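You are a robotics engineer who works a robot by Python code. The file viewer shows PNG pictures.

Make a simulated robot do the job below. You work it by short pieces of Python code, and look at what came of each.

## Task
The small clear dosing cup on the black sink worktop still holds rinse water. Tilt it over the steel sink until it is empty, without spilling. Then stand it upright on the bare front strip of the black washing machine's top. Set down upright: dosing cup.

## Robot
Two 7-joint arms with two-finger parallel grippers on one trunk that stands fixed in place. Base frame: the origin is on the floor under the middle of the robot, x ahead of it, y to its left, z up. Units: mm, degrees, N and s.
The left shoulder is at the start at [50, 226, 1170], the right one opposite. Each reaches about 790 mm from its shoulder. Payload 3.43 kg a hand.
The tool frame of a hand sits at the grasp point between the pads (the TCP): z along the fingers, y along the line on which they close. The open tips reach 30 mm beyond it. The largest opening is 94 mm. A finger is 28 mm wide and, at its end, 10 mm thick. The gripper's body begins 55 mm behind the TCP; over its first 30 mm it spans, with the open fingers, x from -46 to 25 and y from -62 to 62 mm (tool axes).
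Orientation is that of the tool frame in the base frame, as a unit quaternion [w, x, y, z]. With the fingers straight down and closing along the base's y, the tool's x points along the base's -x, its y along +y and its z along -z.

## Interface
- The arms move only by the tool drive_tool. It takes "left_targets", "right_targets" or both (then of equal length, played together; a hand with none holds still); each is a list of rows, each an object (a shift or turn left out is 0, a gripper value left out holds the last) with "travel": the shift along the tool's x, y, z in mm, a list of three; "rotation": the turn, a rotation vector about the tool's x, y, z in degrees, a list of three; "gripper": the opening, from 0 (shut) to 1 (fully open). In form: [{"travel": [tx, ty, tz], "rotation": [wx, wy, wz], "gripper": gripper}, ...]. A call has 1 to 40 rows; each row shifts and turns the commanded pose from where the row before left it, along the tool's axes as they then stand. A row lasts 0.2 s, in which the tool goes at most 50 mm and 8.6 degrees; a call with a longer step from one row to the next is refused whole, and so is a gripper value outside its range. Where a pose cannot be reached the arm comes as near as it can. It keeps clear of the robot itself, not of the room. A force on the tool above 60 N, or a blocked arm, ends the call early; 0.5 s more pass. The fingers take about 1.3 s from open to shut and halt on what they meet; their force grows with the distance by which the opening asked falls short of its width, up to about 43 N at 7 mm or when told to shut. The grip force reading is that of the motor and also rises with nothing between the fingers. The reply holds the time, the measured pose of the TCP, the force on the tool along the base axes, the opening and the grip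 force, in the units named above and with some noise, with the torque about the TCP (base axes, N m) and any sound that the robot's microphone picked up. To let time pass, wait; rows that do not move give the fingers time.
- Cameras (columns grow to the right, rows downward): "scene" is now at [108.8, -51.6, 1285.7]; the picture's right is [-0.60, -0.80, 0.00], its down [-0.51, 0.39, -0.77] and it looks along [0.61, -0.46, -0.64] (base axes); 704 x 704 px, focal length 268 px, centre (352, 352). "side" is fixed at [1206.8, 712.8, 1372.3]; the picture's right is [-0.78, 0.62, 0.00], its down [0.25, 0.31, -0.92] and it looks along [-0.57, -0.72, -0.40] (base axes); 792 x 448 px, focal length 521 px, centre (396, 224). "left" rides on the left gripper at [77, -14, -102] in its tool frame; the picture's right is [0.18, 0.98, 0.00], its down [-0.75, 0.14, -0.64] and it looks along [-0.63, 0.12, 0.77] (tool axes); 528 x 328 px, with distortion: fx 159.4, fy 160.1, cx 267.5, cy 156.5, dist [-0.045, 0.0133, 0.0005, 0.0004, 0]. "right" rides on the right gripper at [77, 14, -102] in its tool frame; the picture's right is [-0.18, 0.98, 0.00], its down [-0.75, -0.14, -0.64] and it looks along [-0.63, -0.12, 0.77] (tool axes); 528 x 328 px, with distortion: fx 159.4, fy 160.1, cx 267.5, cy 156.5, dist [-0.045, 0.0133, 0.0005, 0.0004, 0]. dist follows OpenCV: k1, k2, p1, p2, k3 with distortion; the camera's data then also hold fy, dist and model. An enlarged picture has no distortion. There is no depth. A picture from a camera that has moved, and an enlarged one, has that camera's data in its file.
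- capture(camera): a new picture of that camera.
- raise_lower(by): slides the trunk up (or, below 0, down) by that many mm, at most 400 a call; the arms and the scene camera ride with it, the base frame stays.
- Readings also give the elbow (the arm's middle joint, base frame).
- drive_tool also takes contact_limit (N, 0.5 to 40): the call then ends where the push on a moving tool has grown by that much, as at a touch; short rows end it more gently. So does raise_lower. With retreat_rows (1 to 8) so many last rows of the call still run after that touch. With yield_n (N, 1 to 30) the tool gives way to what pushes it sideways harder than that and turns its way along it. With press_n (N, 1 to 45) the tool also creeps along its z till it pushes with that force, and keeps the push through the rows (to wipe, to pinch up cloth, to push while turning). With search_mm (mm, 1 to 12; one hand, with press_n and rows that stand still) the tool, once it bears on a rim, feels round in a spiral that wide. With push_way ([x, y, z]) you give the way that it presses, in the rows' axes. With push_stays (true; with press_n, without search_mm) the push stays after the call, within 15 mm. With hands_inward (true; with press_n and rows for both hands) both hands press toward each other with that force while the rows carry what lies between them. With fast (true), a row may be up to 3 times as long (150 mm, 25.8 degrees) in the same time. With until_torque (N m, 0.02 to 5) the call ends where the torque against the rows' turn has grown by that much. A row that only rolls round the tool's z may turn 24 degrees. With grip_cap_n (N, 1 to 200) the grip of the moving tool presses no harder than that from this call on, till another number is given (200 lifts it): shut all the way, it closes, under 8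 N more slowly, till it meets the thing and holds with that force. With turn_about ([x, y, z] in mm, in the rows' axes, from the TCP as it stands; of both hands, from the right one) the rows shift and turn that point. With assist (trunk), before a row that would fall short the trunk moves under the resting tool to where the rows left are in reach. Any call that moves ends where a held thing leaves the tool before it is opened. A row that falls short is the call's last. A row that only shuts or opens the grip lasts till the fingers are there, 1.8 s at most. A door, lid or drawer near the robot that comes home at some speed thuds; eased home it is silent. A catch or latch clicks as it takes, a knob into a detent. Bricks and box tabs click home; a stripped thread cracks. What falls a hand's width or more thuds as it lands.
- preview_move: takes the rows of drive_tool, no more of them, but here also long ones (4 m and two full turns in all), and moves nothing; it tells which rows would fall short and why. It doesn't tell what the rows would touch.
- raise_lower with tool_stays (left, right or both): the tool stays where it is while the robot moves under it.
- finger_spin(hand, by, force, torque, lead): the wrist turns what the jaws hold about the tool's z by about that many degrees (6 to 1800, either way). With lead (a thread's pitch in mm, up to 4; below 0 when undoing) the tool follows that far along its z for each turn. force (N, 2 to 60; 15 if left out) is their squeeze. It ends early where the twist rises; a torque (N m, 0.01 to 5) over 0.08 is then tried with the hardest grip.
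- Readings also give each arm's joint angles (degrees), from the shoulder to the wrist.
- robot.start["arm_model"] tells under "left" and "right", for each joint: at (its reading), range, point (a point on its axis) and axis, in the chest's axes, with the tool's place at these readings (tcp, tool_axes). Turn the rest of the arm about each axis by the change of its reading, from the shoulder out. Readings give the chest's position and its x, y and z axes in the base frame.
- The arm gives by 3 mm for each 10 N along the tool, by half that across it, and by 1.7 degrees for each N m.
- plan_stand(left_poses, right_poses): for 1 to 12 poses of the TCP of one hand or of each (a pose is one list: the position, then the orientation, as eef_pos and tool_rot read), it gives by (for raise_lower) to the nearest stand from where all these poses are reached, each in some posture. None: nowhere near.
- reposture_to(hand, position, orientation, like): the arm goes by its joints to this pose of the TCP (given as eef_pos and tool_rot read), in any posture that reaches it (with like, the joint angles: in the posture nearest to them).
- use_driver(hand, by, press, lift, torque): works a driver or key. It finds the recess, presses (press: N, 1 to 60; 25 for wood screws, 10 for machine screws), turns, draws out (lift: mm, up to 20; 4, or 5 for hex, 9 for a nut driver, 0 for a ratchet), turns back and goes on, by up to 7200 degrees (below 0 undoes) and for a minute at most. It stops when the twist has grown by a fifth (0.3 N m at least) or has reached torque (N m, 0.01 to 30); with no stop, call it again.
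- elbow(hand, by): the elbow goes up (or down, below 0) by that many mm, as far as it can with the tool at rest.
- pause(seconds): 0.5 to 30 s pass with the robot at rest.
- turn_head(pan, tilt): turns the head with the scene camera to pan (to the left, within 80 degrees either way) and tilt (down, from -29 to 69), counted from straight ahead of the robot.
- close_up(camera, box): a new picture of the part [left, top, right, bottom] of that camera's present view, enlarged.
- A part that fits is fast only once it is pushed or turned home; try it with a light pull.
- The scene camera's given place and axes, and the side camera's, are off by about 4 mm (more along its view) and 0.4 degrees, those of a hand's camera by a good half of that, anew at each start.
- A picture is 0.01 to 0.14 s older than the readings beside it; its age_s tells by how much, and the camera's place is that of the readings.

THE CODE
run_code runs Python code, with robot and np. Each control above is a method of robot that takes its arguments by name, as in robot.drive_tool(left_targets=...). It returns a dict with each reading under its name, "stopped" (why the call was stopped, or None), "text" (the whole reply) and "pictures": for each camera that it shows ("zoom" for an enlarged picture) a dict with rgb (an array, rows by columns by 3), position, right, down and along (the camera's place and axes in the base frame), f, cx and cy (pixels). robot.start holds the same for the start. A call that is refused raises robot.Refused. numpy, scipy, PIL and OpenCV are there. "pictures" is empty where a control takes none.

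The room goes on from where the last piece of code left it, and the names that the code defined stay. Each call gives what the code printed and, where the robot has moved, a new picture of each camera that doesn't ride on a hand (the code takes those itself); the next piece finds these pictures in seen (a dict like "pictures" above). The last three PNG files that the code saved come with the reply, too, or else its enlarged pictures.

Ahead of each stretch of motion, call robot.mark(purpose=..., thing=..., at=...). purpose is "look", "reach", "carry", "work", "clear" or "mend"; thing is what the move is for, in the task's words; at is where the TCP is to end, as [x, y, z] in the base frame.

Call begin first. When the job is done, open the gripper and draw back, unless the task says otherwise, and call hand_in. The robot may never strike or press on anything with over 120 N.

Request:
begin()

```text
The code runs in /workdir/runs/start0.
t: 0.0
left_eef_pos: [346.3, -2.0, 1221.8]
left_tool_rot: [0.0, 0.0, 1.0, 0.0]
left_ft_force: [0.0, 0.2, 0.3]
left_ft_torque: [-0.02, -0.01, -0.01]
left_grip_width: 94.2
left_grasp_force: 0.0
left_joint angles: [125.0, 14.0, -84.9, 91.6, 125.0, -101.2, 82.8]
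left_elbow: [298.2, 282.5, 1340.0]
right_eef_pos: [231.2, -338.0, 1167.3]
right_tool_rot: [0.0, 0.0, 1.0, 0.0]
right_ft_force: [-0.2, 0.6, -1.0]
right_ft_torque: [0.01, 0.01, -0.03]
right_grip_width: 94.1
right_grasp_force: 0.0
right_joint angles: [31.9, 107.3, 6.1, 131.0, -51.7, 107.2, -137.1]
right_elbow: [17.6, -516.3, 1259.1]
trunk travel left (down, up): [-198.0, 69.0]
chest position: [0.4, -0.3, 1169.4]
chest axes: [[1.0, 0.0, 0.0], [0.0, 1.0, 0.0], [0.0, 0.0, 1.0]]
head pan, tilt: [-36.9, 39.9]
at 0 s; pictures: scene, side
```

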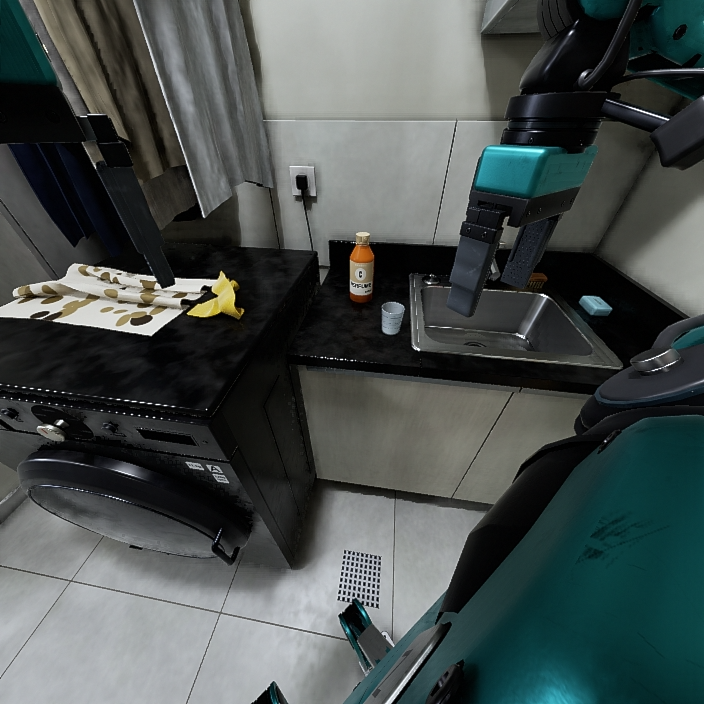

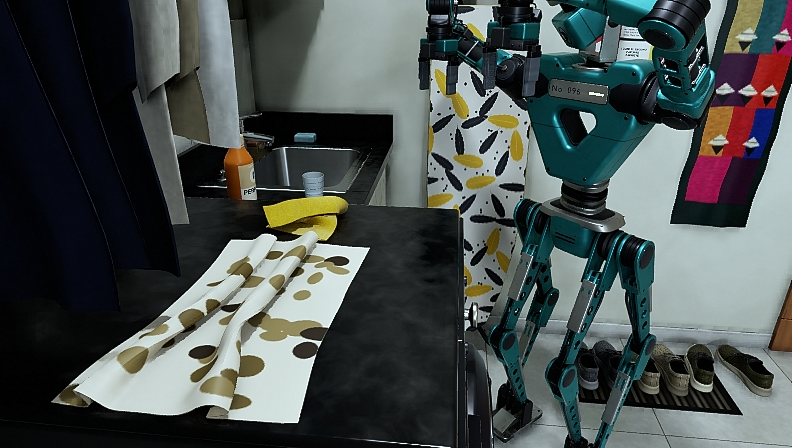

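```python
from PIL import Image
import json
print(robot.start.keys())
print(robot.start['arm_model'])
for k,p in robot.start['pictures'].items():
    print(k,{a:b for a,b in p.items() if a!='rgb'})
z1=robot.close_up(camera='scene',box=[333,258,453,378])
z2=robot.close_up(camera='side',box=[253,134,385,226])
z3=robot.close_up(camera='scene',box=[380,200,660,420])
for i,z in enumerate([z1,z2,z3]):
    p=z['pictures']['zoom']; print({a:b for a,b in p.items() if a!='rgb'},p['rgb'].shape)
    Image.fromarray(p['rgb']).save(f'z{i}.png')
```

```text
dict_keys(['stopped', 'text', 't', 'left_eef_pos', 'left_tool_rot', 'left_ft_force', 'left_ft_torque', 'left_grip_width', 'left_grasp_force', 'left_joint angles', 'left_elbow', 'right_eef_pos', 'right_tool_rot', 'right_ft_force', 'right_ft_torque', 'right_grip_width', 'right_grasp_force', 'right_joint angles', 'right_elbow', 'trunk travel left (down, up)', 'chest position', 'chest axes', 'head pan, tilt', 'pictures', 'arm_model'])
{'left': {'at': [125.01, 14.0, -84.91, 91.64, 124.99, -101.24, 82.76], 'range': [[-66.0, 170.0], [-23.0, 147.0], [-147.0, 147.0], [2.0, 144.0], [-164.0, 164.0], [-115.0, 115.0], [-172.0, 172.0]], 'point': [[50.0, 161.2, 0.0], [50.0, 225.6, 0.0], [122.4, 247.7, 50.7], [294.4, 279.8, 173.3], [322.0, 192.5, 202.9], [346.7, -2.0, 241.9], [346.7, -2.0, 186.9]], 'axis': [[0.0, -1.0, 0.0], [-0.5737, 0.0, 0.819], [-0.7947, -0.2419, -0.5567], [0.589, -0.0861, -0.8035], [-0.1237, 0.973, -0.1949], [-0.992, -0.1261, 0.0], [0.0, 0.0, 1.0]], 'slides': [False, False, False, False, False, False, False], 'tcp': [346.7, -2.0, 51.9], 'tool_axes': [[-1.0, -0.0001, 0.0], [-0.0001, 1.0, 0.0], [0.0, 0.0, -1.0]]}, 'right': {'at': [31.92, 107.29, 6.07, 131.04, -51.73, 107.18, -137.09], 'range': [[-66.0, 170.0], [-23.0, 147.0], [-147.0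, 147.0], [2.0, 144.0], [-164.0, 164.0], [-115.0, 115.0], [-172.0, 172.0]], 'point': [[50.0, -161.2, 0.0], [50.0, -225.6, 0.0], [35.7, -312.6, 23.0], [18.1, -515.1, 88.8], [91.9, -467.9, 128.5], [231.7, -337.8, 187.6], [231.8, -337.8, 132.6]], 'axis': [[0.0, -1.0, 0.0], [-0.8488, 0.0, -0.5287], [-0.1571, -0.9548, 0.2522], [-0.5918, 0.2955, 0.75], [0.6995, 0.6506, 0.2956], [-0.6811, 0.7322, 0.0], [0.0002, 0.0001, -1.0]], 'slides': [False, False, False, False, False, False, False], 'tcp': [231.8, -337.8, -2.4], 'tool_axes': [[-1.0, -0.0003, -0.0002], [-0.0003, 1.0, 0.0001], [0.0002, 0.0001, -1.0]]}}
scene {'position': array([ 108.8,  -51.6, 1285.7]), 'right': array([-0.6001, -0.8   ,  0.    ]), 'down': array([-0.5134,  0.3851, -0.7669]), 'along': array([ 0.6134, -0.4602, -0.6418]), 'f': 268.2, 'cx': 352.0, 'cy': 352.0, 'age_s': 0.025}
right {'position': array([ 154.8, -323.8, 1268.6]), 'right': array([1.834e-01, 9.831e-01, 4.000e-04]), 'down': array([ 0.754 , -0.1409,  0.6415]), 'along': array([ 0.6307, -0.1173, -0.7671]), 'f': 159.4, 'cx': 267.5, 'cy': 156.5, 'fy': 160.1, 'dist': array([-0.045 ,  0.0133,  0.0005,  0.0004,  0.    ]), 'model': 'radial', 'age_s': 0.049}
left {'position': array([ 271.5,  -16.6, 1323.8]), 'right': array([-0.1843,  0.9829,  0.0018]), 'down': array([0.7535, 0.1401, 0.6424]), 'along': array([ 0.6312,  0.1197, -0.7663]), 'f': 159.4, 'cx': 267.5, 'cy': 156.5, 'fy': 160.1, 'dist': array([-0.045 ,  0.0133,  0.0005,  0.0004,  0.    ]), 'model': 'radial', 'age_s': 0.037}
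side {'position': array([1206.8,  712.8, 1372.3]), 'right': array([-0.7835,  0.6214,  0.    ]), 'down': array([ 0.2474,  0.3119, -0.9173]), 'along': array([-0.5701, -0.7187, -0.3981]), 'f': 521.1, 'cx': 396.0, 'cy': 224.0, 'age_s': 0.022}
{'position': array([ 108.8,  -51.6, 1285.7]), 'right': array([-0.6001, -0.8   ,  0.    ]), 'down': array([-0.5134,  0.3851, -0.7669]), 'along': array([ 0.6134, -0.4602, -0.6418]), 'f': 1573.4, 'cx': 111.5, 'cy': 551.5, 'age_s': 0.025} (704, 704, 3)
{'position': array([1206.8,  712.8, 1372.3]), 'right': array([-0.7835,  0.6214,  0.    ]), 'down': array([ 0.2474,  0.3119, -0.9173]), 'along': array([-0.5701, -0.7187, -0.3981]), 'f': 2537.6, 'cx': 771.0, 'cy': 438.3, 'age_s': 0.022} (448, 792, 3)
{'position': array([ 108.8,  -51.6, 1285.7]), 'right': array([-0.6001, -0.8   ,  0.    ]), 'down': array([-0.5134,  0.3851, -0.7669]), 'along': array([ 0.6134, -0.4602, -0.6418]), 'f': 674.3, 'cx': -70.4, 'cy': 457.6, 'age_s': 0.025} (704, 704, 3)
at 0 s; pictures: z0.png, z1.png, z2.png
```

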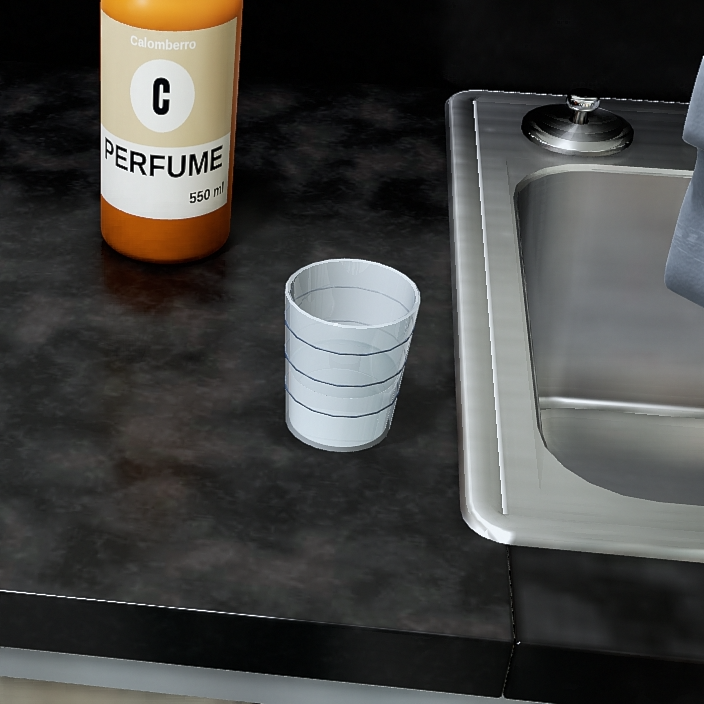

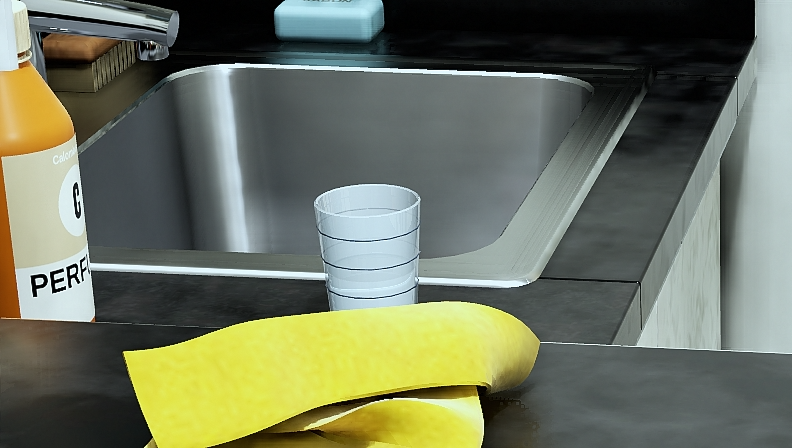

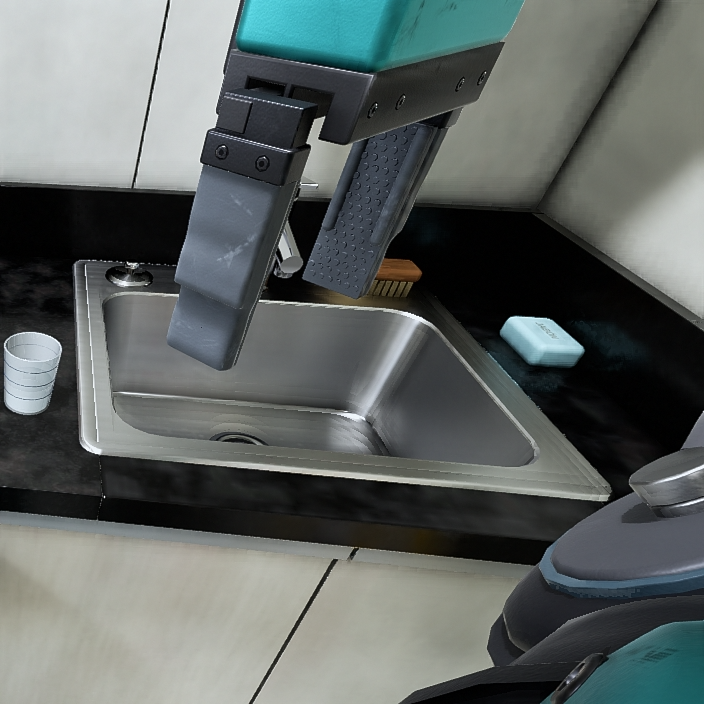

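```python
import cv2
from scipy.spatial.transform import Rotation as Rot
def ray(p,u,v):
    if 'dist' in p and p.get('dist') is not None:
        K=np.array([[p['f'],0,p['cx']],[0,p['fy'],p['cy']],[0,0,1.]])
        x,y=cv2.undistortPoints(np.array([[[u,v]]],float),K,np.array(p['dist'],float))[0,0]
    else:
        x=(u-p['cx'])/p['f']; y=(v-p['cy'])/p['f']
    d=p['along']+x*p['right']+y*p['down']
    return np.array(p['position'],float),d/np.linalg.norm(d)
def tri(*rs):
    A=np.zeros((3,3));b=np.zeros(3)
    for o,d in rs:
        M=np.eye(3)-np.outer(d,d);A+=M;b+=M@o
    x=np.linalg.solve(A,b)
    return x,[float(np.linalg.norm(np.cross(x-o,d))) for o,d in rs]
def onz(p,u,v,z):
    o,d=ray(p,u,v);return o+d*(z-o[2])/d[2]
def proj(p,X):
    d=np.array(X,float)-p['position'];x=d@p['right']/(d@p['along']);y=d@p['down']/(d@p['along'])
    if p.get('dist') is not None:
        k1,k2,p1,p2,k3=p['dist'];r2=x*x+y*y;s=1+k1*r2+k2*r2*r2
        x,y=x*s+2*p1*x*y+p2*(r2+2*x*x),y*s+p1*(r2+2*y*y)+2*p2*x*y
    return np.array([p['cx']+p['f']*x,p['cy']+p.get('fy',p['f'])*y])
np.set_printoptions(precision=1,suppress=True)
A=z1['pictures']['zoom'];B=z2['pictures']['zoom'];C=z3['pictures']['zoom']
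S=robot.start['pictures']['scene'];D=robot.start['pictures']['side']
print('rim',tri(ray(A,353,293),ray(B,367,199)))
print('seam edge',tri(ray(A,517,643),ray(B,639,283)))
print('seam sink',tri(ray(A,509,546),ray(B,540,279)))
for k in ['left','right']:
    p=robot.capture(camera=k)['pictures'][k]
    globals()['H0'+k]=p
    Image.fromarray(p['rgb']).resize((1056,656),Image.LANCZOS).save(k+'.png')
z4=robot.close_up(camera='scene',box=[0,200,340,540]);E=z4['pictures']['zoom']
Image.fromarray(E['rgb']).save('z4.png')
```

```text
rim (array([ 533.2, -504.5,  924.4]), [0.11736613625898613, 0.11736613625904485])
seam edge (array([ 379.3, -457.7,  852.6]), [0.117415930625188, 0.1174159306252039])
seam sink (array([ 422.2, -500.2,  853.1]), [0.4448597153285011, 0.44485971532876945])
at 0 s; pictures: left.png, right.png, z4.png
```

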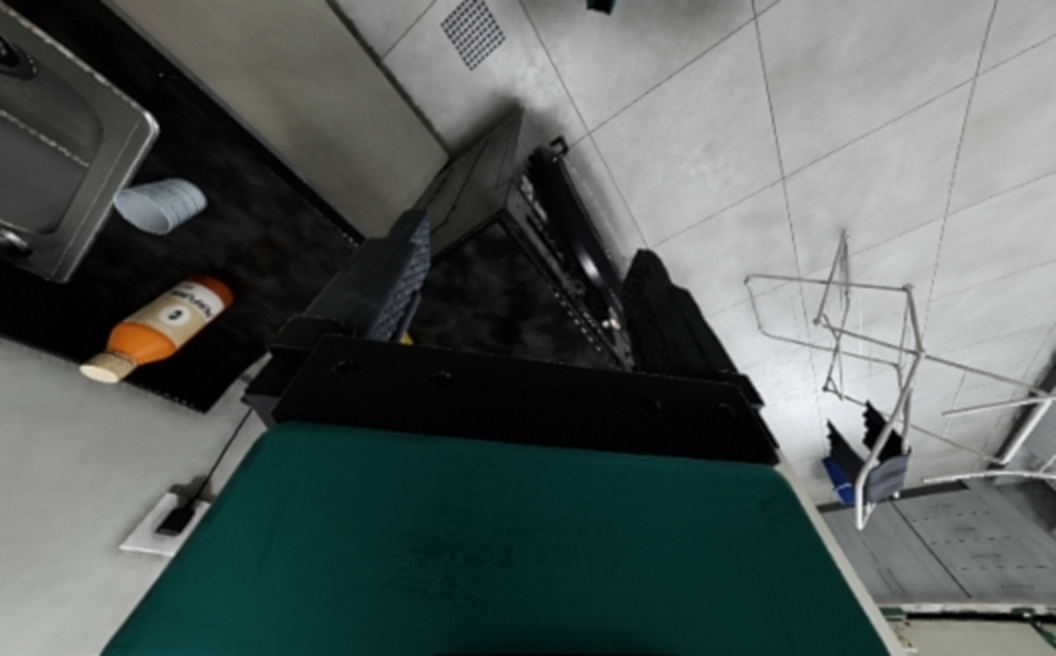

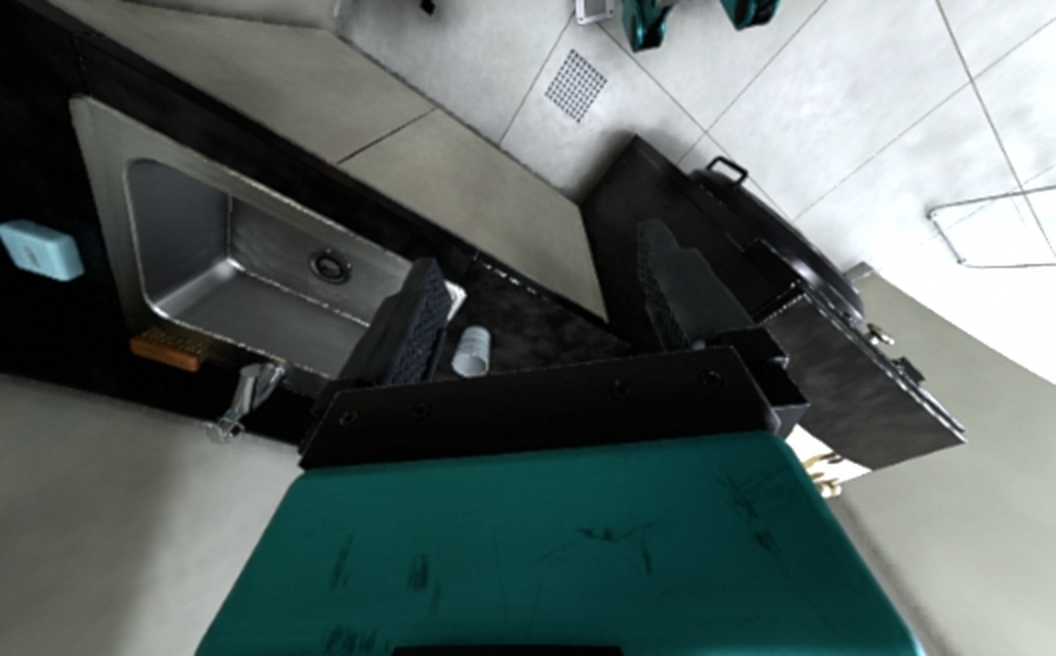

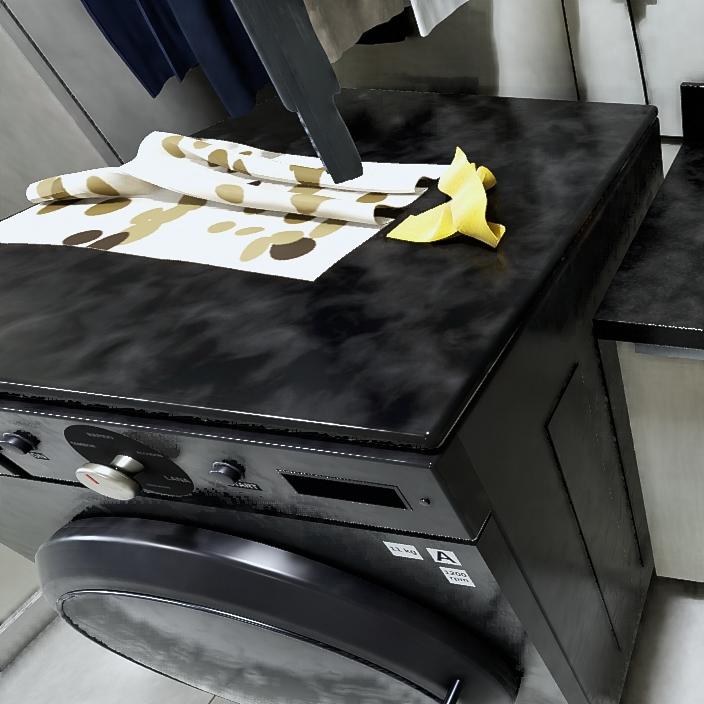

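```python
z5=robot.close_up(camera='side',box=[250,170,510,317]);F=z5['pictures']['zoom']
Image.fromarray(F['rgb']).save('z5.png')
print('cloth corner',tri(ray(E,314,281),ray(D,370,247)))
print('washer corner',tri(ray(E,432,440),ray(D,458,209)))
for n,(u,v) in dict(cupbase_front=(336,451),cupbase_l=(286,423),cupbase_r=(391,428),bottle_front=(165,263)).items(): print(n,onz(A,u,v,852))
for n,(u,v) in dict(rl=(285,291),rr=(421,296),rf=(350,328),rb=(353,258)).items(): print(n,onz(A,u,v,924.4))
for n,(u,v) in dict(in_bl=(104,294),in_fl=(115,425),in_fr=(545,468),in_br=(420,310),out_fl=(80,452),out_fr=(610,500),out_bl=(75,260)).items(): print(n,onz(C,u,v,854))
print('spout',tri(ray(C,290,266),ray(B,172,27)))
z6=robot.close_up(camera='side',box=[200,100,380,202]);G=z6['pictures']['zoom']
Image.fromarray(G['rgb']).save('z6.png')
z7=robot.close_up(camera='right',box=[30,50,290,240]);Hh=z7['pictures']['zoom']
Image.fromarray(Hh['rgb']).save('z7.png')
```

```text
cloth corner (array([712.6,  12.2, 955.9]), [1.0925266086367391, 1.092526608636763])
washer corner (array([445.7, -29.3, 950.3]), [0.06230813310597743, 0.06230813310594464])
cupbase_front [ 518.9 -489.8  852. ]
cupbase_l [ 549.7 -486.2  852. ]
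cupbase_r [ 516.8 -523.3  852. ]
bottle_front [ 703.4 -534.5  852. ]
rl [ 552.5 -481.2  924.4]
rr [ 513.  -526.6  924.4]
rf [ 512.5 -482.9  924.4]
rb [ 555.8 -526.   924.4]
in_bl [ 660.8 -772.   854. ]
in_fl [ 446.6 -550.4  854. ]
in_fr [ 147.  -833.8  854. ]
in_br [  372.4 -1077.6   854. ]
out_fl [ 437.5 -487.7  854. ]
out_fr [  93.5 -829.4  854. ]
out_bl [ 765.5 -823.3  854. ]
spout (array([ 470. , -872.9,  938.6]), [1.8671243970394205, 1.8671243970394795])
at 0 s; pictures: z5.png, z6.png, z7.png
```

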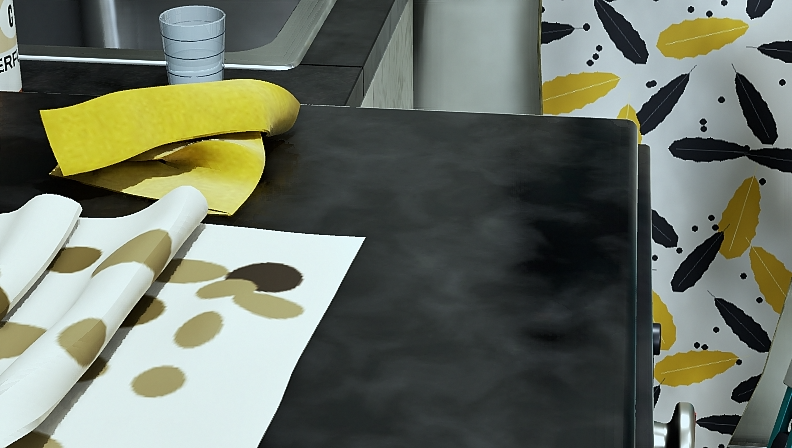

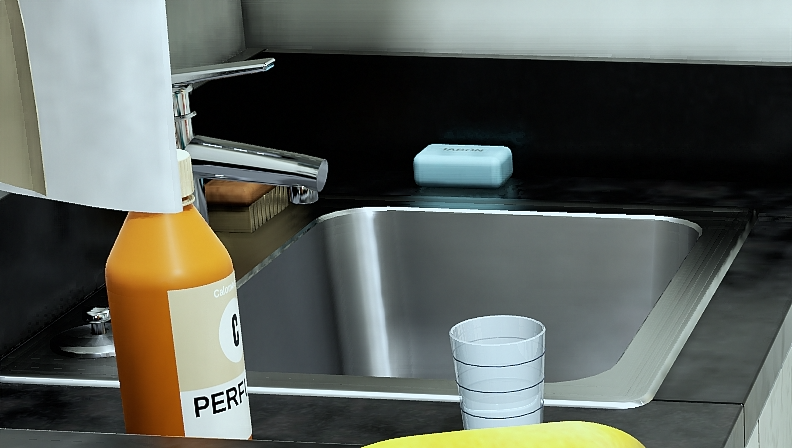

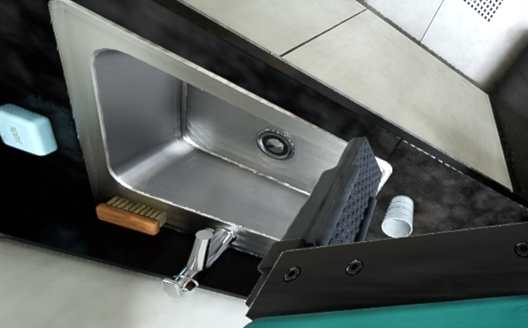

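```python
from scipy.optimize import least_squares
e1=np.array([1,-1,0])/2**.5;e2=np.array([1,1,0])/2**.5;up=np.array([0,0,1.])
def room(p):return np.array([p@e1,p@e2,p[2]])
def base(a,b,z):return a*e1+b*e2+z*up
M=robot.start['arm_model']['right']
chest=np.array(robot.start['chest position'])
def fk(q,ch=None):
    ch=chest if ch is None else ch
    R=np.eye(3);t=np.zeros(3);pts=[]
    for i in range(7):
        p=np.array(M['point'][i]);a=np.array(M['axis'][i]);a=a/np.linalg.norm(a)
        pts.append(R@p+t+ch)
        Ri=Rot.from_rotvec(a*np.radians(q[i]-M['at'][i])).as_matrix()
        t=R@(p-Ri@p)+t;R=R@Ri
    return R@np.array(M['tcp'])+t+ch,R@np.array(M['tool_axes']).T,pts
lo,hi=np.array(M['range']).T
def ik(P,R,q0,w=0.02):
    def f(q):
        p,r,_=fk(q)
        return np.r_[p-P,np.degrees(Rot.from_matrix(r@R.T).as_rotvec())*3,w*(q-q0)]
    s=least_squares(f,np.clip(q0,lo+1,hi-1),bounds=(lo,hi));return s.x,np.linalg.norm(s.fun[:6])
def Q2R(q):return Rot.from_quat([q[1],q[2],q[3],q[0]]).as_matrix()
def R2Q(R):
    q=Rot.from_matrix(R).as_quat();return [float(q[3]),float(q[0]),float(q[1]),float(q[2])]
def ori(yaw,pitch,camtop=True):
    y,p=np.radians([yaw,pitch]);h=np.array([np.cos(y),np.sin(y),0])
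    z=np.cos(p)*h-np.sin(p)*up;x=np.sin(p)*h+np.cos(p)*up
    if not camtop:x=-x
    return np.c_[x,np.cross(z,x),z]
def rows_from(P0,R0,poses):
    rows=[]
    for ps in poses:
        P,R=ps[0],ps[1]
        r={'travel':[float(v) for v in R0.T@(P-P0)],'rotation':[float(v) for v in np.degrees(Rot.from_matrix(R0.T@R).as_rotvec())]}
        if len(ps)>2 and ps[2] is not None:r['gripper']=float(ps[2])
        rows.append(r);P0,R0=P,R
    return rows
def slerp(R0,R1,s):return R0@Rot.from_rotvec(s*Rot.from_matrix(R0.T@R1).as_rotvec()).as_matrix()
P0=np.array(robot.start['right_eef_pos']);R0=Q2R(robot.start['right_tool_rot']);q0=np.array(robot.start['right_joint angles'])
cup=np.array([533.2,-504.5,852.])
for ct,pitch in [(True,20),(False,45),(False,38)]:
  for yaw in [-45,-30,-10,10]:
    R1=ori(yaw,pitch,ct);P1=cup+[0,0,45]
    q=q0.copy();em=0
    for s in np.linspace(0,1,16)[1:]:
        q,e=ik(P0+(P1-P0)*s,slerp(R0,R1,s),q);em=max(em,e)
    print(ct,pitch,yaw,'ang',round(np.degrees(Rot.from_matrix(R0.T@R1).magnitude())),q,round(em,1),fk(q)[2][3])
    r=robot.preview_move(right_targets=rows_from(P0,R0,[(P1,R1)]))
    print('   ',r['text'])
```

```text
True 20 -45 ang 143 [ -66.   147.    -3.7   97.7 -164.    57.3 -172. ] 66.8 [ 290.6 -392.5 1254.5]
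    right hand would fall short: row 1 (row 1: joint 7 at its end (1 is at the shoulder); short by 299.0 mm and 98.0 degrees; another posture of the arm reaches the last pose; with assist the robot looks for a place from which the rows are in reach)
True 20 -30 ang 156 [ -66.   147.    -3.1   97.5 -164.    56.8 -172. ] 89.1 [ 290.7 -392.3 1254.6]
    right hand would fall short: row 1 (row 1: joint 7 at its end (1 is at the shoulder); short by 305.0 mm and 108.0 degrees; another posture of the arm reaches the last pose; with assist the robot looks for a place from which the rows are in reach)
True 20 -10 ang 172 [ -66.   147.    -2.2   97.1 -164.    55.9 -172. ] 136.7 [ 290.9 -392.1 1254.6]
    right hand would fall short: row 1 (row 1: joint 7 at its end (1 is at the shoulder); short by 315.0 mm and 123.0 degrees; another posture of the arm reaches the last pose; with assist the robot looks for a place from which the rows are in reach)
True 20 10 ang 172 [  25.3   77.1  -52.    80.3   30.    11.2 -132. ] 0.0 [  97.2 -518.5 1099.2]
    every row is in reach
False 45 -45 ang 63 [  30.1   57.6  -32.    90.1 -158.5   72.1 -112.5] 0.0 [ 151.3 -476.6 1029. ]
    every row is in reach
False 45 -30 ang 54 [  27.7   65.1  -34.1   91.7 -148.5   57.7 -122.9] 0.0 [ 129.2 -496.8 1054.7]
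    every row is in reach
False 45 -10 ang 46 [  29.2   72.9  -40.4   88.8 -127.6   39.  -147.5] 0.0 [ 113.3 -512.4 1087.7]
    every row is in reach
False 45 10 ang 46 [ 111.2   73.2 -145.2   85.3  -90.    10.4 -172. ] 15.5 [ 148.6 -513.4 1189.9]
    right hand would fall short: row 1 (row 1: joint 7 at its end (1 is at the shoulder); short by 96.0 mm and 10.0 degrees; another posture of the arm reaches the last pose; with assist the robot looks for a place from which the rows are in reach)
False 38 -45 ang 68 [  34.7   62.4  -45.2   92.4 -164.    68.  -100.2] 0.0 [ 149.2 -488.6 1051.3]
    every row is in reach
False 38 -30 ang 60 [  26.2   67.2  -37.9   94.2 -158.5   52.7 -112.4] 0.0 [ 121.5 -501.2 1060.5]
    every row is in reach
False 38 -10 ang 53 [  28.8   75.6  -45.8   91.  -139.7   29.4 -133.6] 0.0 [ 105.7 -516.5 1097.4]
    every row is in reach
False 38 10 ang 53 [ 110.    74.3 -147.    85.5  -90.9    0.5 -172. ] 12.7 [ 143.2 -515.5 1185.4]
    right hand would fall short: row 1 (row 1: joint 7 at its end (1 is at the shoulder); short by 73.0 mm and 9.0 degrees; another posture of the arm reaches the last pose; with assist the robot looks for a place from which the rows are in reach)
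at 0 s; pictures: scene, side
```

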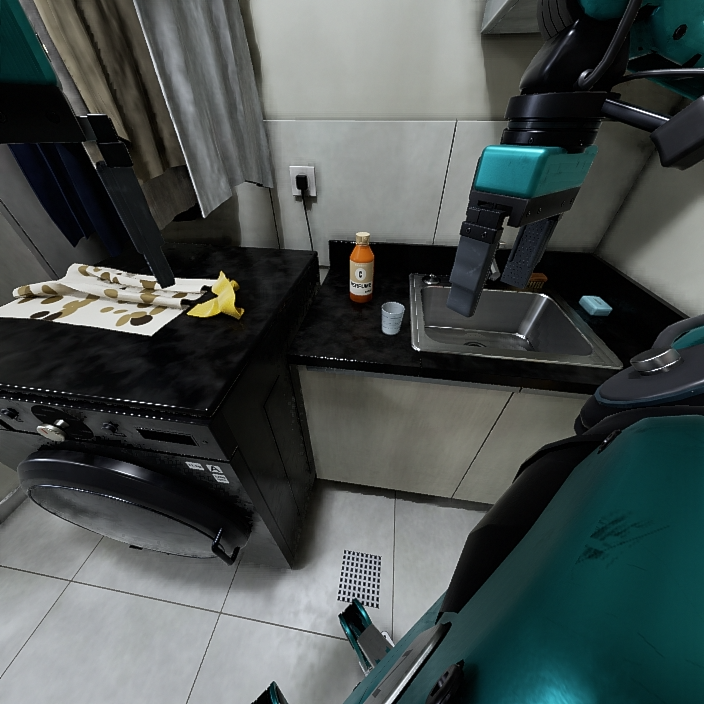

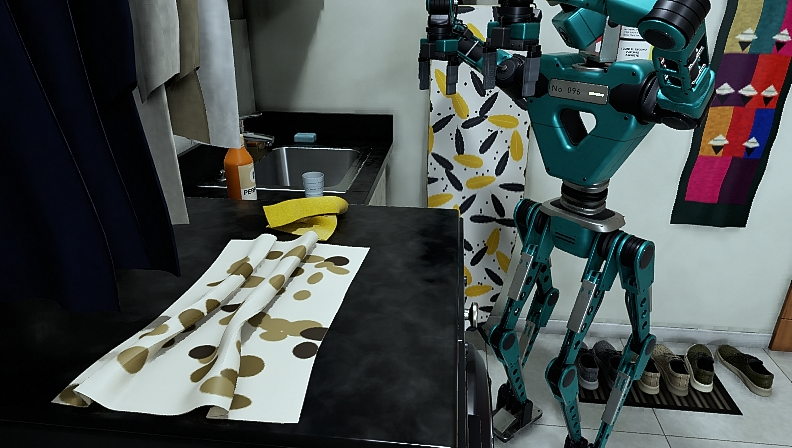

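```python
a=robot.close_up(camera='side',box=[400,0,600,113])['pictures']['zoom'];Image.fromarray(a['rgb']).save('a.png')
b=robot.close_up(camera='scene',box=[420,0,704,284])['pictures']['zoom'];Image.fromarray(b['rgb']).save('b.png')
c=robot.close_up(camera='scene',box=[368,293,418,343])['pictures']['zoom'];Image.fromarray(c['rgb']).save('c.png')
```

```text
at 0 s; pictures: a.png, b.png, c.png
```

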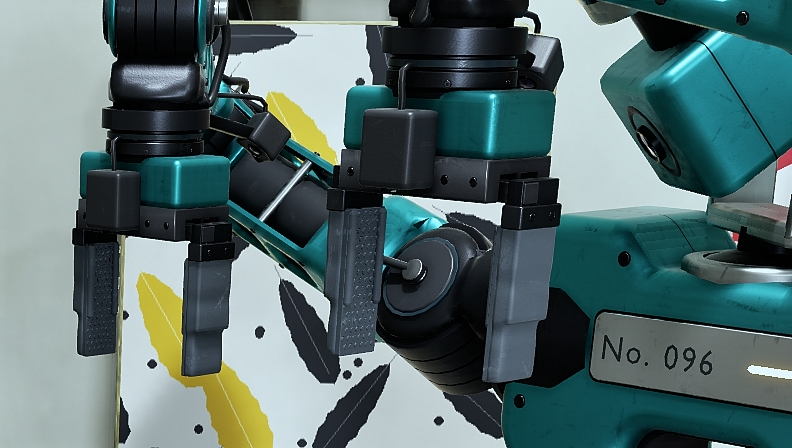

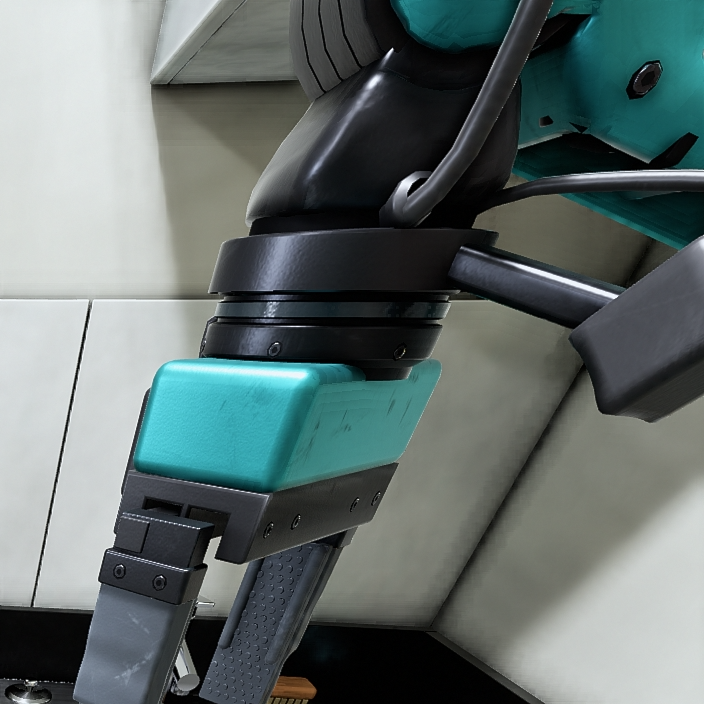

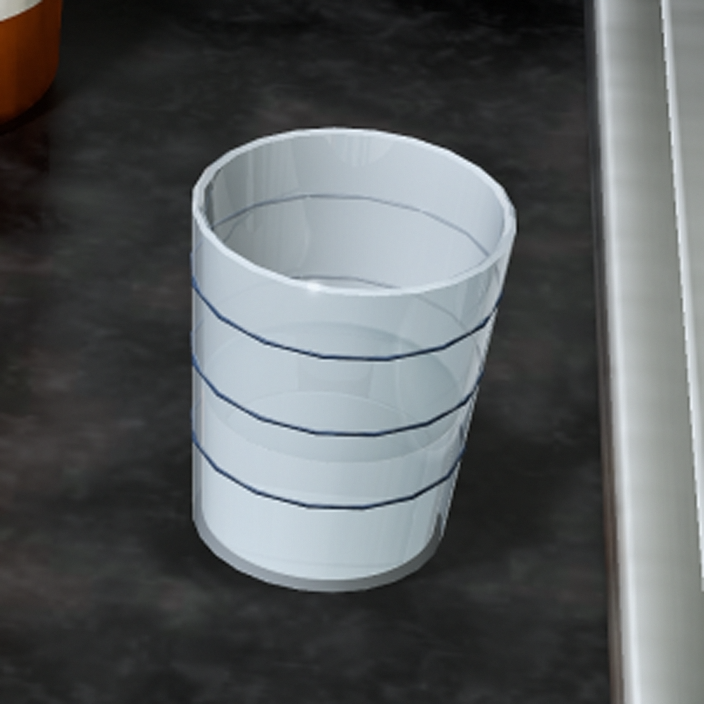

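```python
print('washer edge (room a,b):')
for p,u,v in [(E,0,383),(E,200,410),(E,425,438),(E,560,260),(E,655,108),(F,634,122),(F,634,440),(F,320,106),(D,463,440)]: print(room(onz(p,u,v,953)))
print('cloths')
for p,u,v in [(E,314,281),(E,0,243),(E,387,237),(E,497,247),(E,506,228),(F,230,215),(D,298,423)]: print(room(onz(p,u,v,954)))
# camera housing in tool axes: intersect side-view rays with the plane y_tool=+14
for u,v in [(272,161),(291,133),(268,112),(243,143)]:
    o,d=ray(a,u,v);ot=R0.T@(o-P0);dt=R0.T@d;print('cam',ot+dt*(14-ot[1])/dt[1])
PITCH=38;GH=42;YG=-25
Rg=ori(YG,PITCH,False);Pg=cup+[0,0,GH]
ALPHA=45
def pour_pose(phi,dyaw,lip):
    # dyaw: heading of the pour direction; lip: where the pouring lip is
    Ru=ori(dyaw+(90-ALPHA),PITCH,False)
    d=np.array([np.cos(np.radians(dyaw)),np.sin(np.radians(dyaw)),0]);T=Rot.from_rotvec(np.cross(up,d)*np.radians(phi)).as_matrix()
    return lip-T@(30*d+(72-GH)*up),T@Ru
Ppre=Pg-90*Rg[:,2]
def pourpath(phi):
    s=phi/120
    return pour_pose(phi,-85-75*s,base(820,-225,960-65*min(1,phi/80)))
Pp=base(415,490,953+GH);Rp=ori(45,PITCH,False)
way=[(Ppre,Rg),(Pg,Rg),(Pg+[0,0,40],Rg)]+[pourpath(f) for f in [0,20,40,60,80,100,120,100,80,60,40,20,0]]+[(base(560,150,1050),ori(5,PITCH,False)),(Pp+[0,0,40],Rp),(Pp,Rp)]
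q=q0.copy();Pa,Ra=P0,R0
for P,R in way:
    for s in np.linspace(0,1,8)[1:]: q,e=ik(Pa+(P-Pa)*s,slerp(Ra,R,s),q)
    Pa,Ra=P,R;pts=fk(q)[2];z=R[:,2]
    print(room(P),'head %.0f pitch %.0f'%(np.degrees(np.arctan2(z[1],z[0])),-np.degrees(np.arcsin(z[2]))),q,round(e,1),'elb',room(pts[3]),'wr',room(pts[5]))
print(robot.preview_move(right_targets=rows_from(P0,R0,way))['text'])
```

```text
washer edge (room a,b):
[337.4 671.6 953. ]
[335.2 485.9 953. ]
[335.  298.5 953. ]
[571.  286.2 953. ]
[1025.5  296.   953. ]
[335.7 307.  953. ]
[333.3 713.  953. ]
[562.  301.8 953. ]
[326.9 946.8 953. ]
cloths
[499.1 516.  954. ]
[514.1 907.9 954. ]
[585.7 493.7 954. ]
[583.8 362.7 954. ]
[622.7 370.7 954. ]
[582.3 492.6 954. ]
[502.7 944.5 954. ]
cam [ 95.6  14.  -99.6]
cam [ 112.6   14.  -116.9]
cam [  89.4   14.  -130.9]
cam [  67.2   14.  -112.3]
[667.1  -4.  949.4] head -25 pitch 38 [  29.    87.3  -47.8  115.4 -154.3   51.8 -100. ] 0.0 elb [ 427.8 -319.9 1150.3] wr [ 526.4  -55.2 1066.4]
[733.8  20.3 894. ] head -25 pitch 38 [  32.9   71.8  -49.3   93.7 -155.6   45.1 -111.2] 0.0 elb [ 445.8 -275.2 1084.9] wr [ 593.   -30.9 1010.9]
[733.8  20.3 934. ] head -25 pitch 38 [  36.2   74.8  -48.    97.2 -150.    48.7 -115. ] 0.0 elb [ 446.8 -281.7 1101.3] wr [ 593.   -30.9 1050.9]
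[ 797.  -205.7  930. ] head -40 pitch 38 [  25.7   95.1  -55.4   81.8 -139.5   23.5 -106.3] 0.0 elb [ 414.3 -335.2 1183.9] wr [ 647.8 -218.8 1046.9]
[ 796.6 -194.5  925.8] head -37 pitch 50 [  29.2   90.8  -49.2   75.  -106.7   35.1 -122.9] 0.0 elb [ 422.2 -327.2 1166.1] wr [ 676.3 -211.7 1071.9]
[ 802.1 -186.7  923.8] head -23 pitch 56 [  32.6   86.   -45.5   65.   -87.9   43.  -124.9] 0.0 elb [ 430.8 -315.9 1147.1] wr [ 703.6 -226.  1081.4]
[ 811.1 -185.   922.2] head -8 pitch 52 [  31.6   83.   -42.4   55.5  -69.3   43.9 -124.1] 0.0 elb [ 435.  -308.5 1133.9] wr [ 718.2 -255.1 1072.4]
[ 820.  -190.2  919.3] head -3 pitch 41 [  22.3   82.   -37.6   50.4  -43.4   38.  -126.8] 0.0 elb [ 431.9 -310.7 1125.1] wr [ 714.1 -287.  1043.9]
[ 825.3 -201.2  929.8] head -6 pitch 26 [   0.3   83.4  -24.4   52.9   -3.1   28.9 -141.8] 0.0 elb [ 421.1 -323.9 1126.3] wr [ 693.  -308.7 1013.8]
[ 824.6 -215.   936. ] head -14 pitch 10 [ -20.6   72.2    6.7   58.1   19.2   22.5 -160.3] 0.0 elb [ 390.9 -338.6 1077.3] wr [ 663.5 -310.1  969.3]
[ 825.3 -201.2  929.8] head -6 pitch 26 [  -1.4   83.   -21.8   52.9   -4.9   29.  -140.8] 0.0 elb [ 420.3 -324.3 1124.3] wr [ 693.  -308.7 1013.8]
[ 820.  -190.2  919.3] head -3 pitch 41 [  20.8   81.7  -35.3   50.4  -44.5   38.3 -126.4] 0.0 elb [ 431.4 -310.9 1123.6] wr [ 714.1 -287.  1043.9]
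[ 811.1 -185.   922.2] head -8 pitch 52 [  29.8   82.7  -40.1   55.5  -70.    44.2 -123.9] 0.0 elb [ 434.7 -308.6 1132.4] wr [ 718.2 -255.1 1072.4]
[ 802.1 -186.7  923.8] head -23 pitch 56 [  30.5   85.9  -43.1   65.   -88.3   43.2 -124.9] 0.0 elb [ 430.6 -316.  1146.1] wr [ 703.6 -226.  1081.4]
[ 796.6 -194.5  925.8] head -37 pitch 50 [  26.8   90.8  -46.9   75.  -106.6   35.1 -122.9] 0.0 elb [ 422.2 -327.2 1166.3] wr [ 676.3 -211.7 1071.9]
[ 797.  -205.7  930. ] head -40 pitch 38 [  24.1   95.2  -54.    81.8 -139.6   23.4 -106. ] 0.0 elb [ 414.6 -334.8 1184.6] wr [ 647.8 -218.8 1046.9]
[ 560.  150. 1050.] head 5 pitch 38 [  47.2   69.   -41.6  124.9 -134.1   66.3 -132.9] 0.0 elb [ 462.7 -251.1 1097.8] wr [ 463.7   35.3 1166.9]
[ 415.  490. 1035.] head 45 pitch 38 [  72.8   11.   -63.9   69.5 -121.    52.5 -172. ] 0.0 elb [ 429.5   52.9 1088.3] wr [ 414.9  340.2 1151.9]
[415. 490. 995.] head 45 pitch 38 [  70.    11.4  -67.1   68.4 -121.8   47.5 -172. ] 0.0 elb [ 427.3   48.4 1073.5] wr [ 414.9  340.3 1111.9]
every row is in reach
at 0 s; pictures: scene, side
```

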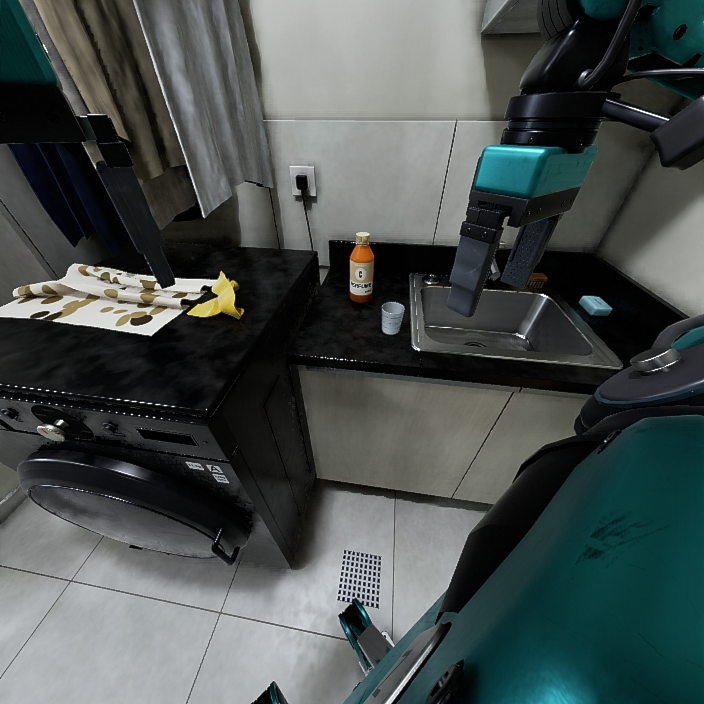

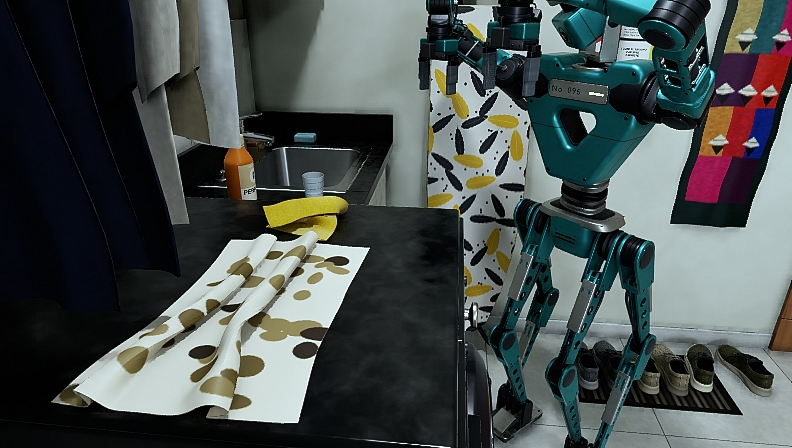

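```python
def bez(pts,s):
    pts=[np.array(p,float) for p in pts]
    while len(pts)>1: pts=[(1-s)*p+s*q for p,q in zip(pts[:-1],pts[1:])]
    return pts[0]
def arc(pts):
    ss=np.linspace(0,1,400);X=np.array([bez(pts,s) for s in ss]);L=np.r_[0,np.cumsum(np.linalg.norm(np.diff(X,axis=0),axis=1))]
    return lambda f:bez(pts,np.interp(f*L[-1],L,ss))
def ease(t):return 0.5-0.5*np.cos(np.pi*np.clip(t,0,1))
def show(r):
    P=np.array(r['right_eef_pos']);R=Q2R(r['right_tool_rot'])
    print('t',r['t'],'stopped',r['stopped'],'P',P,'room',room(P),'F',r['right_ft_force'],'T',r['right_ft_torque'],'w',r['right_grip_width'],'g',r['right_grasp_force'])
    print('q',r['right_joint angles'],'elbow',r['right_elbow'],'chest',r['chest position'])
    print('err',P-cmd[0],np.degrees(Rot.from_matrix(R@cmd[1].T).as_rotvec()))
    return P,R
cmd=[P0.copy(),R0.copy()]
def chk(poses):
    rows=rows_from(cmd[0],cmd[1],poses)
    print(len(rows),'rows; max step',round(max(np.linalg.norm(r['travel']) for r in rows),1),round(max(np.linalg.norm(r['rotation']) for r in rows),1))
    t=robot.preview_move(right_targets=rows)['text'];print(t)
    return rows,t
def go(poses,**kw):
    rows,t=chk(poses)
    assert 'every row is in reach' in t
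    r=robot.drive_tool(right_targets=rows,**kw)
    cmd[0],cmd[1]=poses[-1][0].copy(),poses[-1][1].copy()
    show(r);return r
Ppre=Pg-80*Rg[:,2]
f=arc([P0,Ppre-110*Rg[:,2],Ppre]);N=14
poses=[(f(ease(i/N)),slerp(R0,Rg,ease(i/N))) for i in range(1,N+1)]
robot.mark(purpose='reach',thing='dosing cup',at=[float(v) for v in Pg])
r=go(poses)
print(r['pictures'].keys())
h=robot.capture(camera='right')['pictures']['right']
Image.fromarray(h['rgb']).resize((1056,656),Image.LANCZOS).save('h.png')
c0=proj(h,cup+[0,0,36]);print(c0)
hz=robot.close_up(camera='right',box=[int(c0[0]-80),int(c0[1]-50),int(c0[0]+80),int(c0[1]+50)])['pictures']['zoom']
def overlay(p,basept,axis=up,rb=24.5,rt=30,H=72,sc=2):
    im=np.array(Image.fromarray(p['rgb']).resize((p['rgb'].shape[1]*sc,p['rgb'].shape[0]*sc),Image.LANCZOS))
    u=np.cross(axis,[1,0.1,0]);u/=np.linalg.norm(u);v=np.cross(axis,u)
    for rr,hh in [(rb,0),(rt,H)]:
        for t in np.linspace(0,2*np.pi,48,endpoint=False):
            x=proj(p,basept+hh*axis+rr*(np.cos(t)*u+np.sin(t)*v))*sc
            cv2.circle(im,(int(round(x[0])),int(round(x[1]))),1,(255,0,0),-1)
    return Image.fromarray(im)
overlay(hz,cup).save('hz.png')
```

```text
14 rows; max step 40.1 6.4
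every row is in reach
t 3.3 stopped None P [ 477.6 -477.3  944.7] room [675.2   0.2 944.7] F [-0.2, 0.5, 0.2] T [0.02, 0.02, -0.02] w 94.1 g 0.2
q [28.5, 85.3, -46.9, 113.0, -154.4, 51.2, -101.7] elbow [79.6, -527.3, 1142.6] chest [0.4, -0.2, 1169.5]
err [1.5 0.6 1.4] [-0. -0.  0.]
dict_keys([])
[266.  101.5]
at 3 s; pictures: scene, side, h.png, hz.png
```

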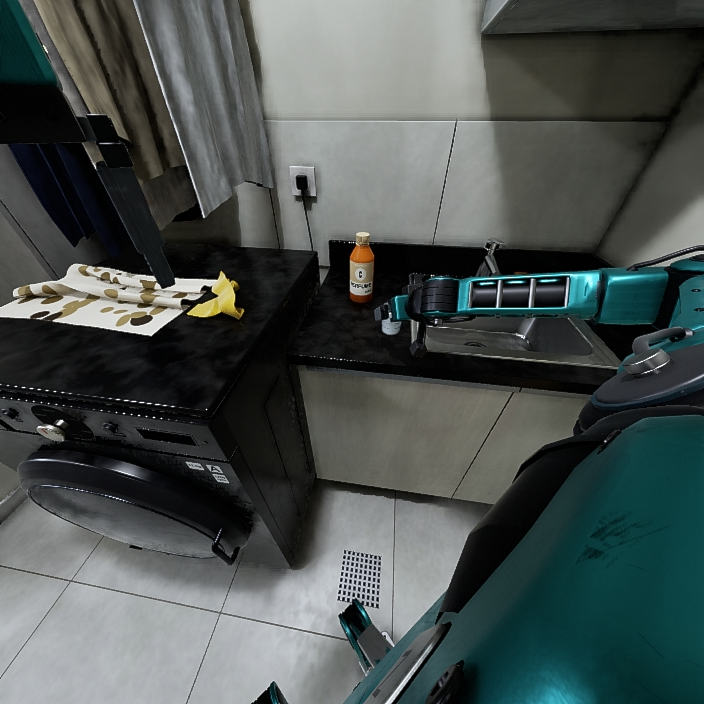

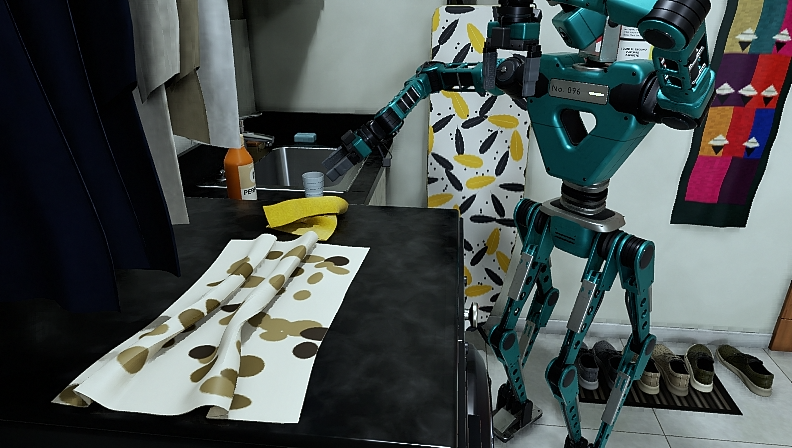

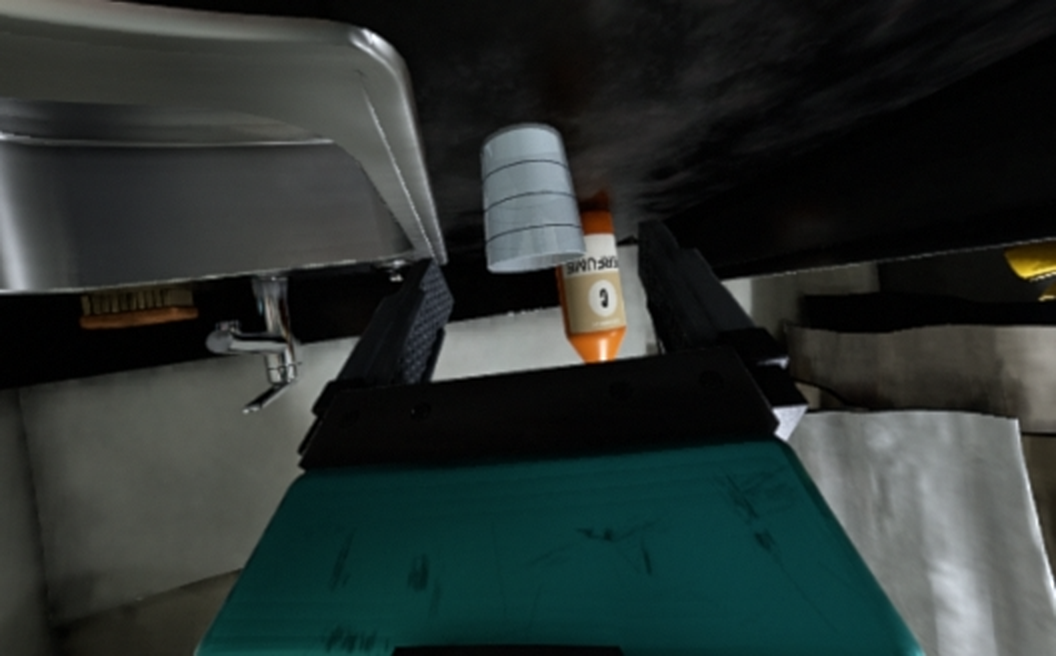

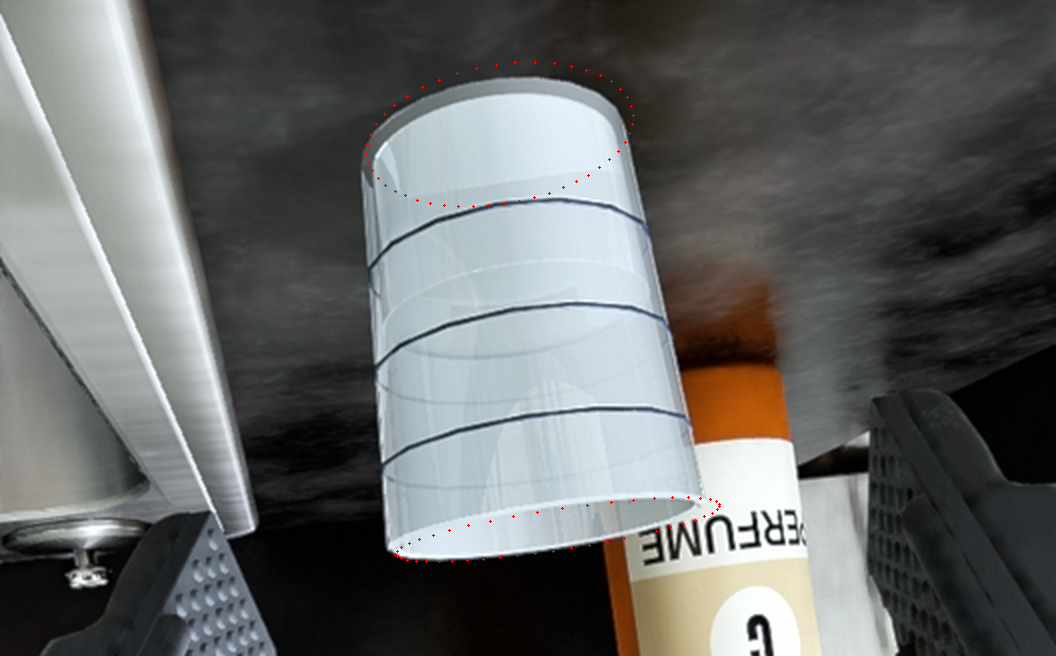

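```python
rh=ray(hz,547/2,526/2)
print(tri(rh,ray(A,353,293)),tri(rh,ray(B,367,199)),tri(rh,ray(A,353,293),ray(B,367,199)))
X,_=tri(rh,rh,ray(A,353,293),ray(B,367,199))
d1=ray(hz,387/2,550/2)[1];d2=ray(hz,707/2,503/2)[1]
print(X,'rim dia',2*np.linalg.norm(X-hz['position'])*np.sin(np.arccos(d1@d2)/2))
o,d=ray(hz,487/2,79/2)
dist=np.linalg.norm((X-o)[:2])-24.5
print('base near edge',o+d*dist/np.linalg.norm(d[:2]))
print(Rg.T@(X-(cup+[0,0,72])))
```

```text
(array([ 536.1, -507.9,  921.8]), [0.23050263682600536, 0.23050263682604002]) (array([ 532.3, -506.1,  923.2]), [0.6975495720087371, 0.6975495720086529]) (array([ 533. , -505.6,  923.4]), [1.1518623564774815, 0.986280172141593, 0.7591502626798811])
[ 533.  -505.9  923.1] rim dia 59.364413558269355
base near edge [ 511.9 -493.3  853.7]
[ 0.5 -1.3  0.8]
at 3 s; pictures: none, as the robot has not moved
```

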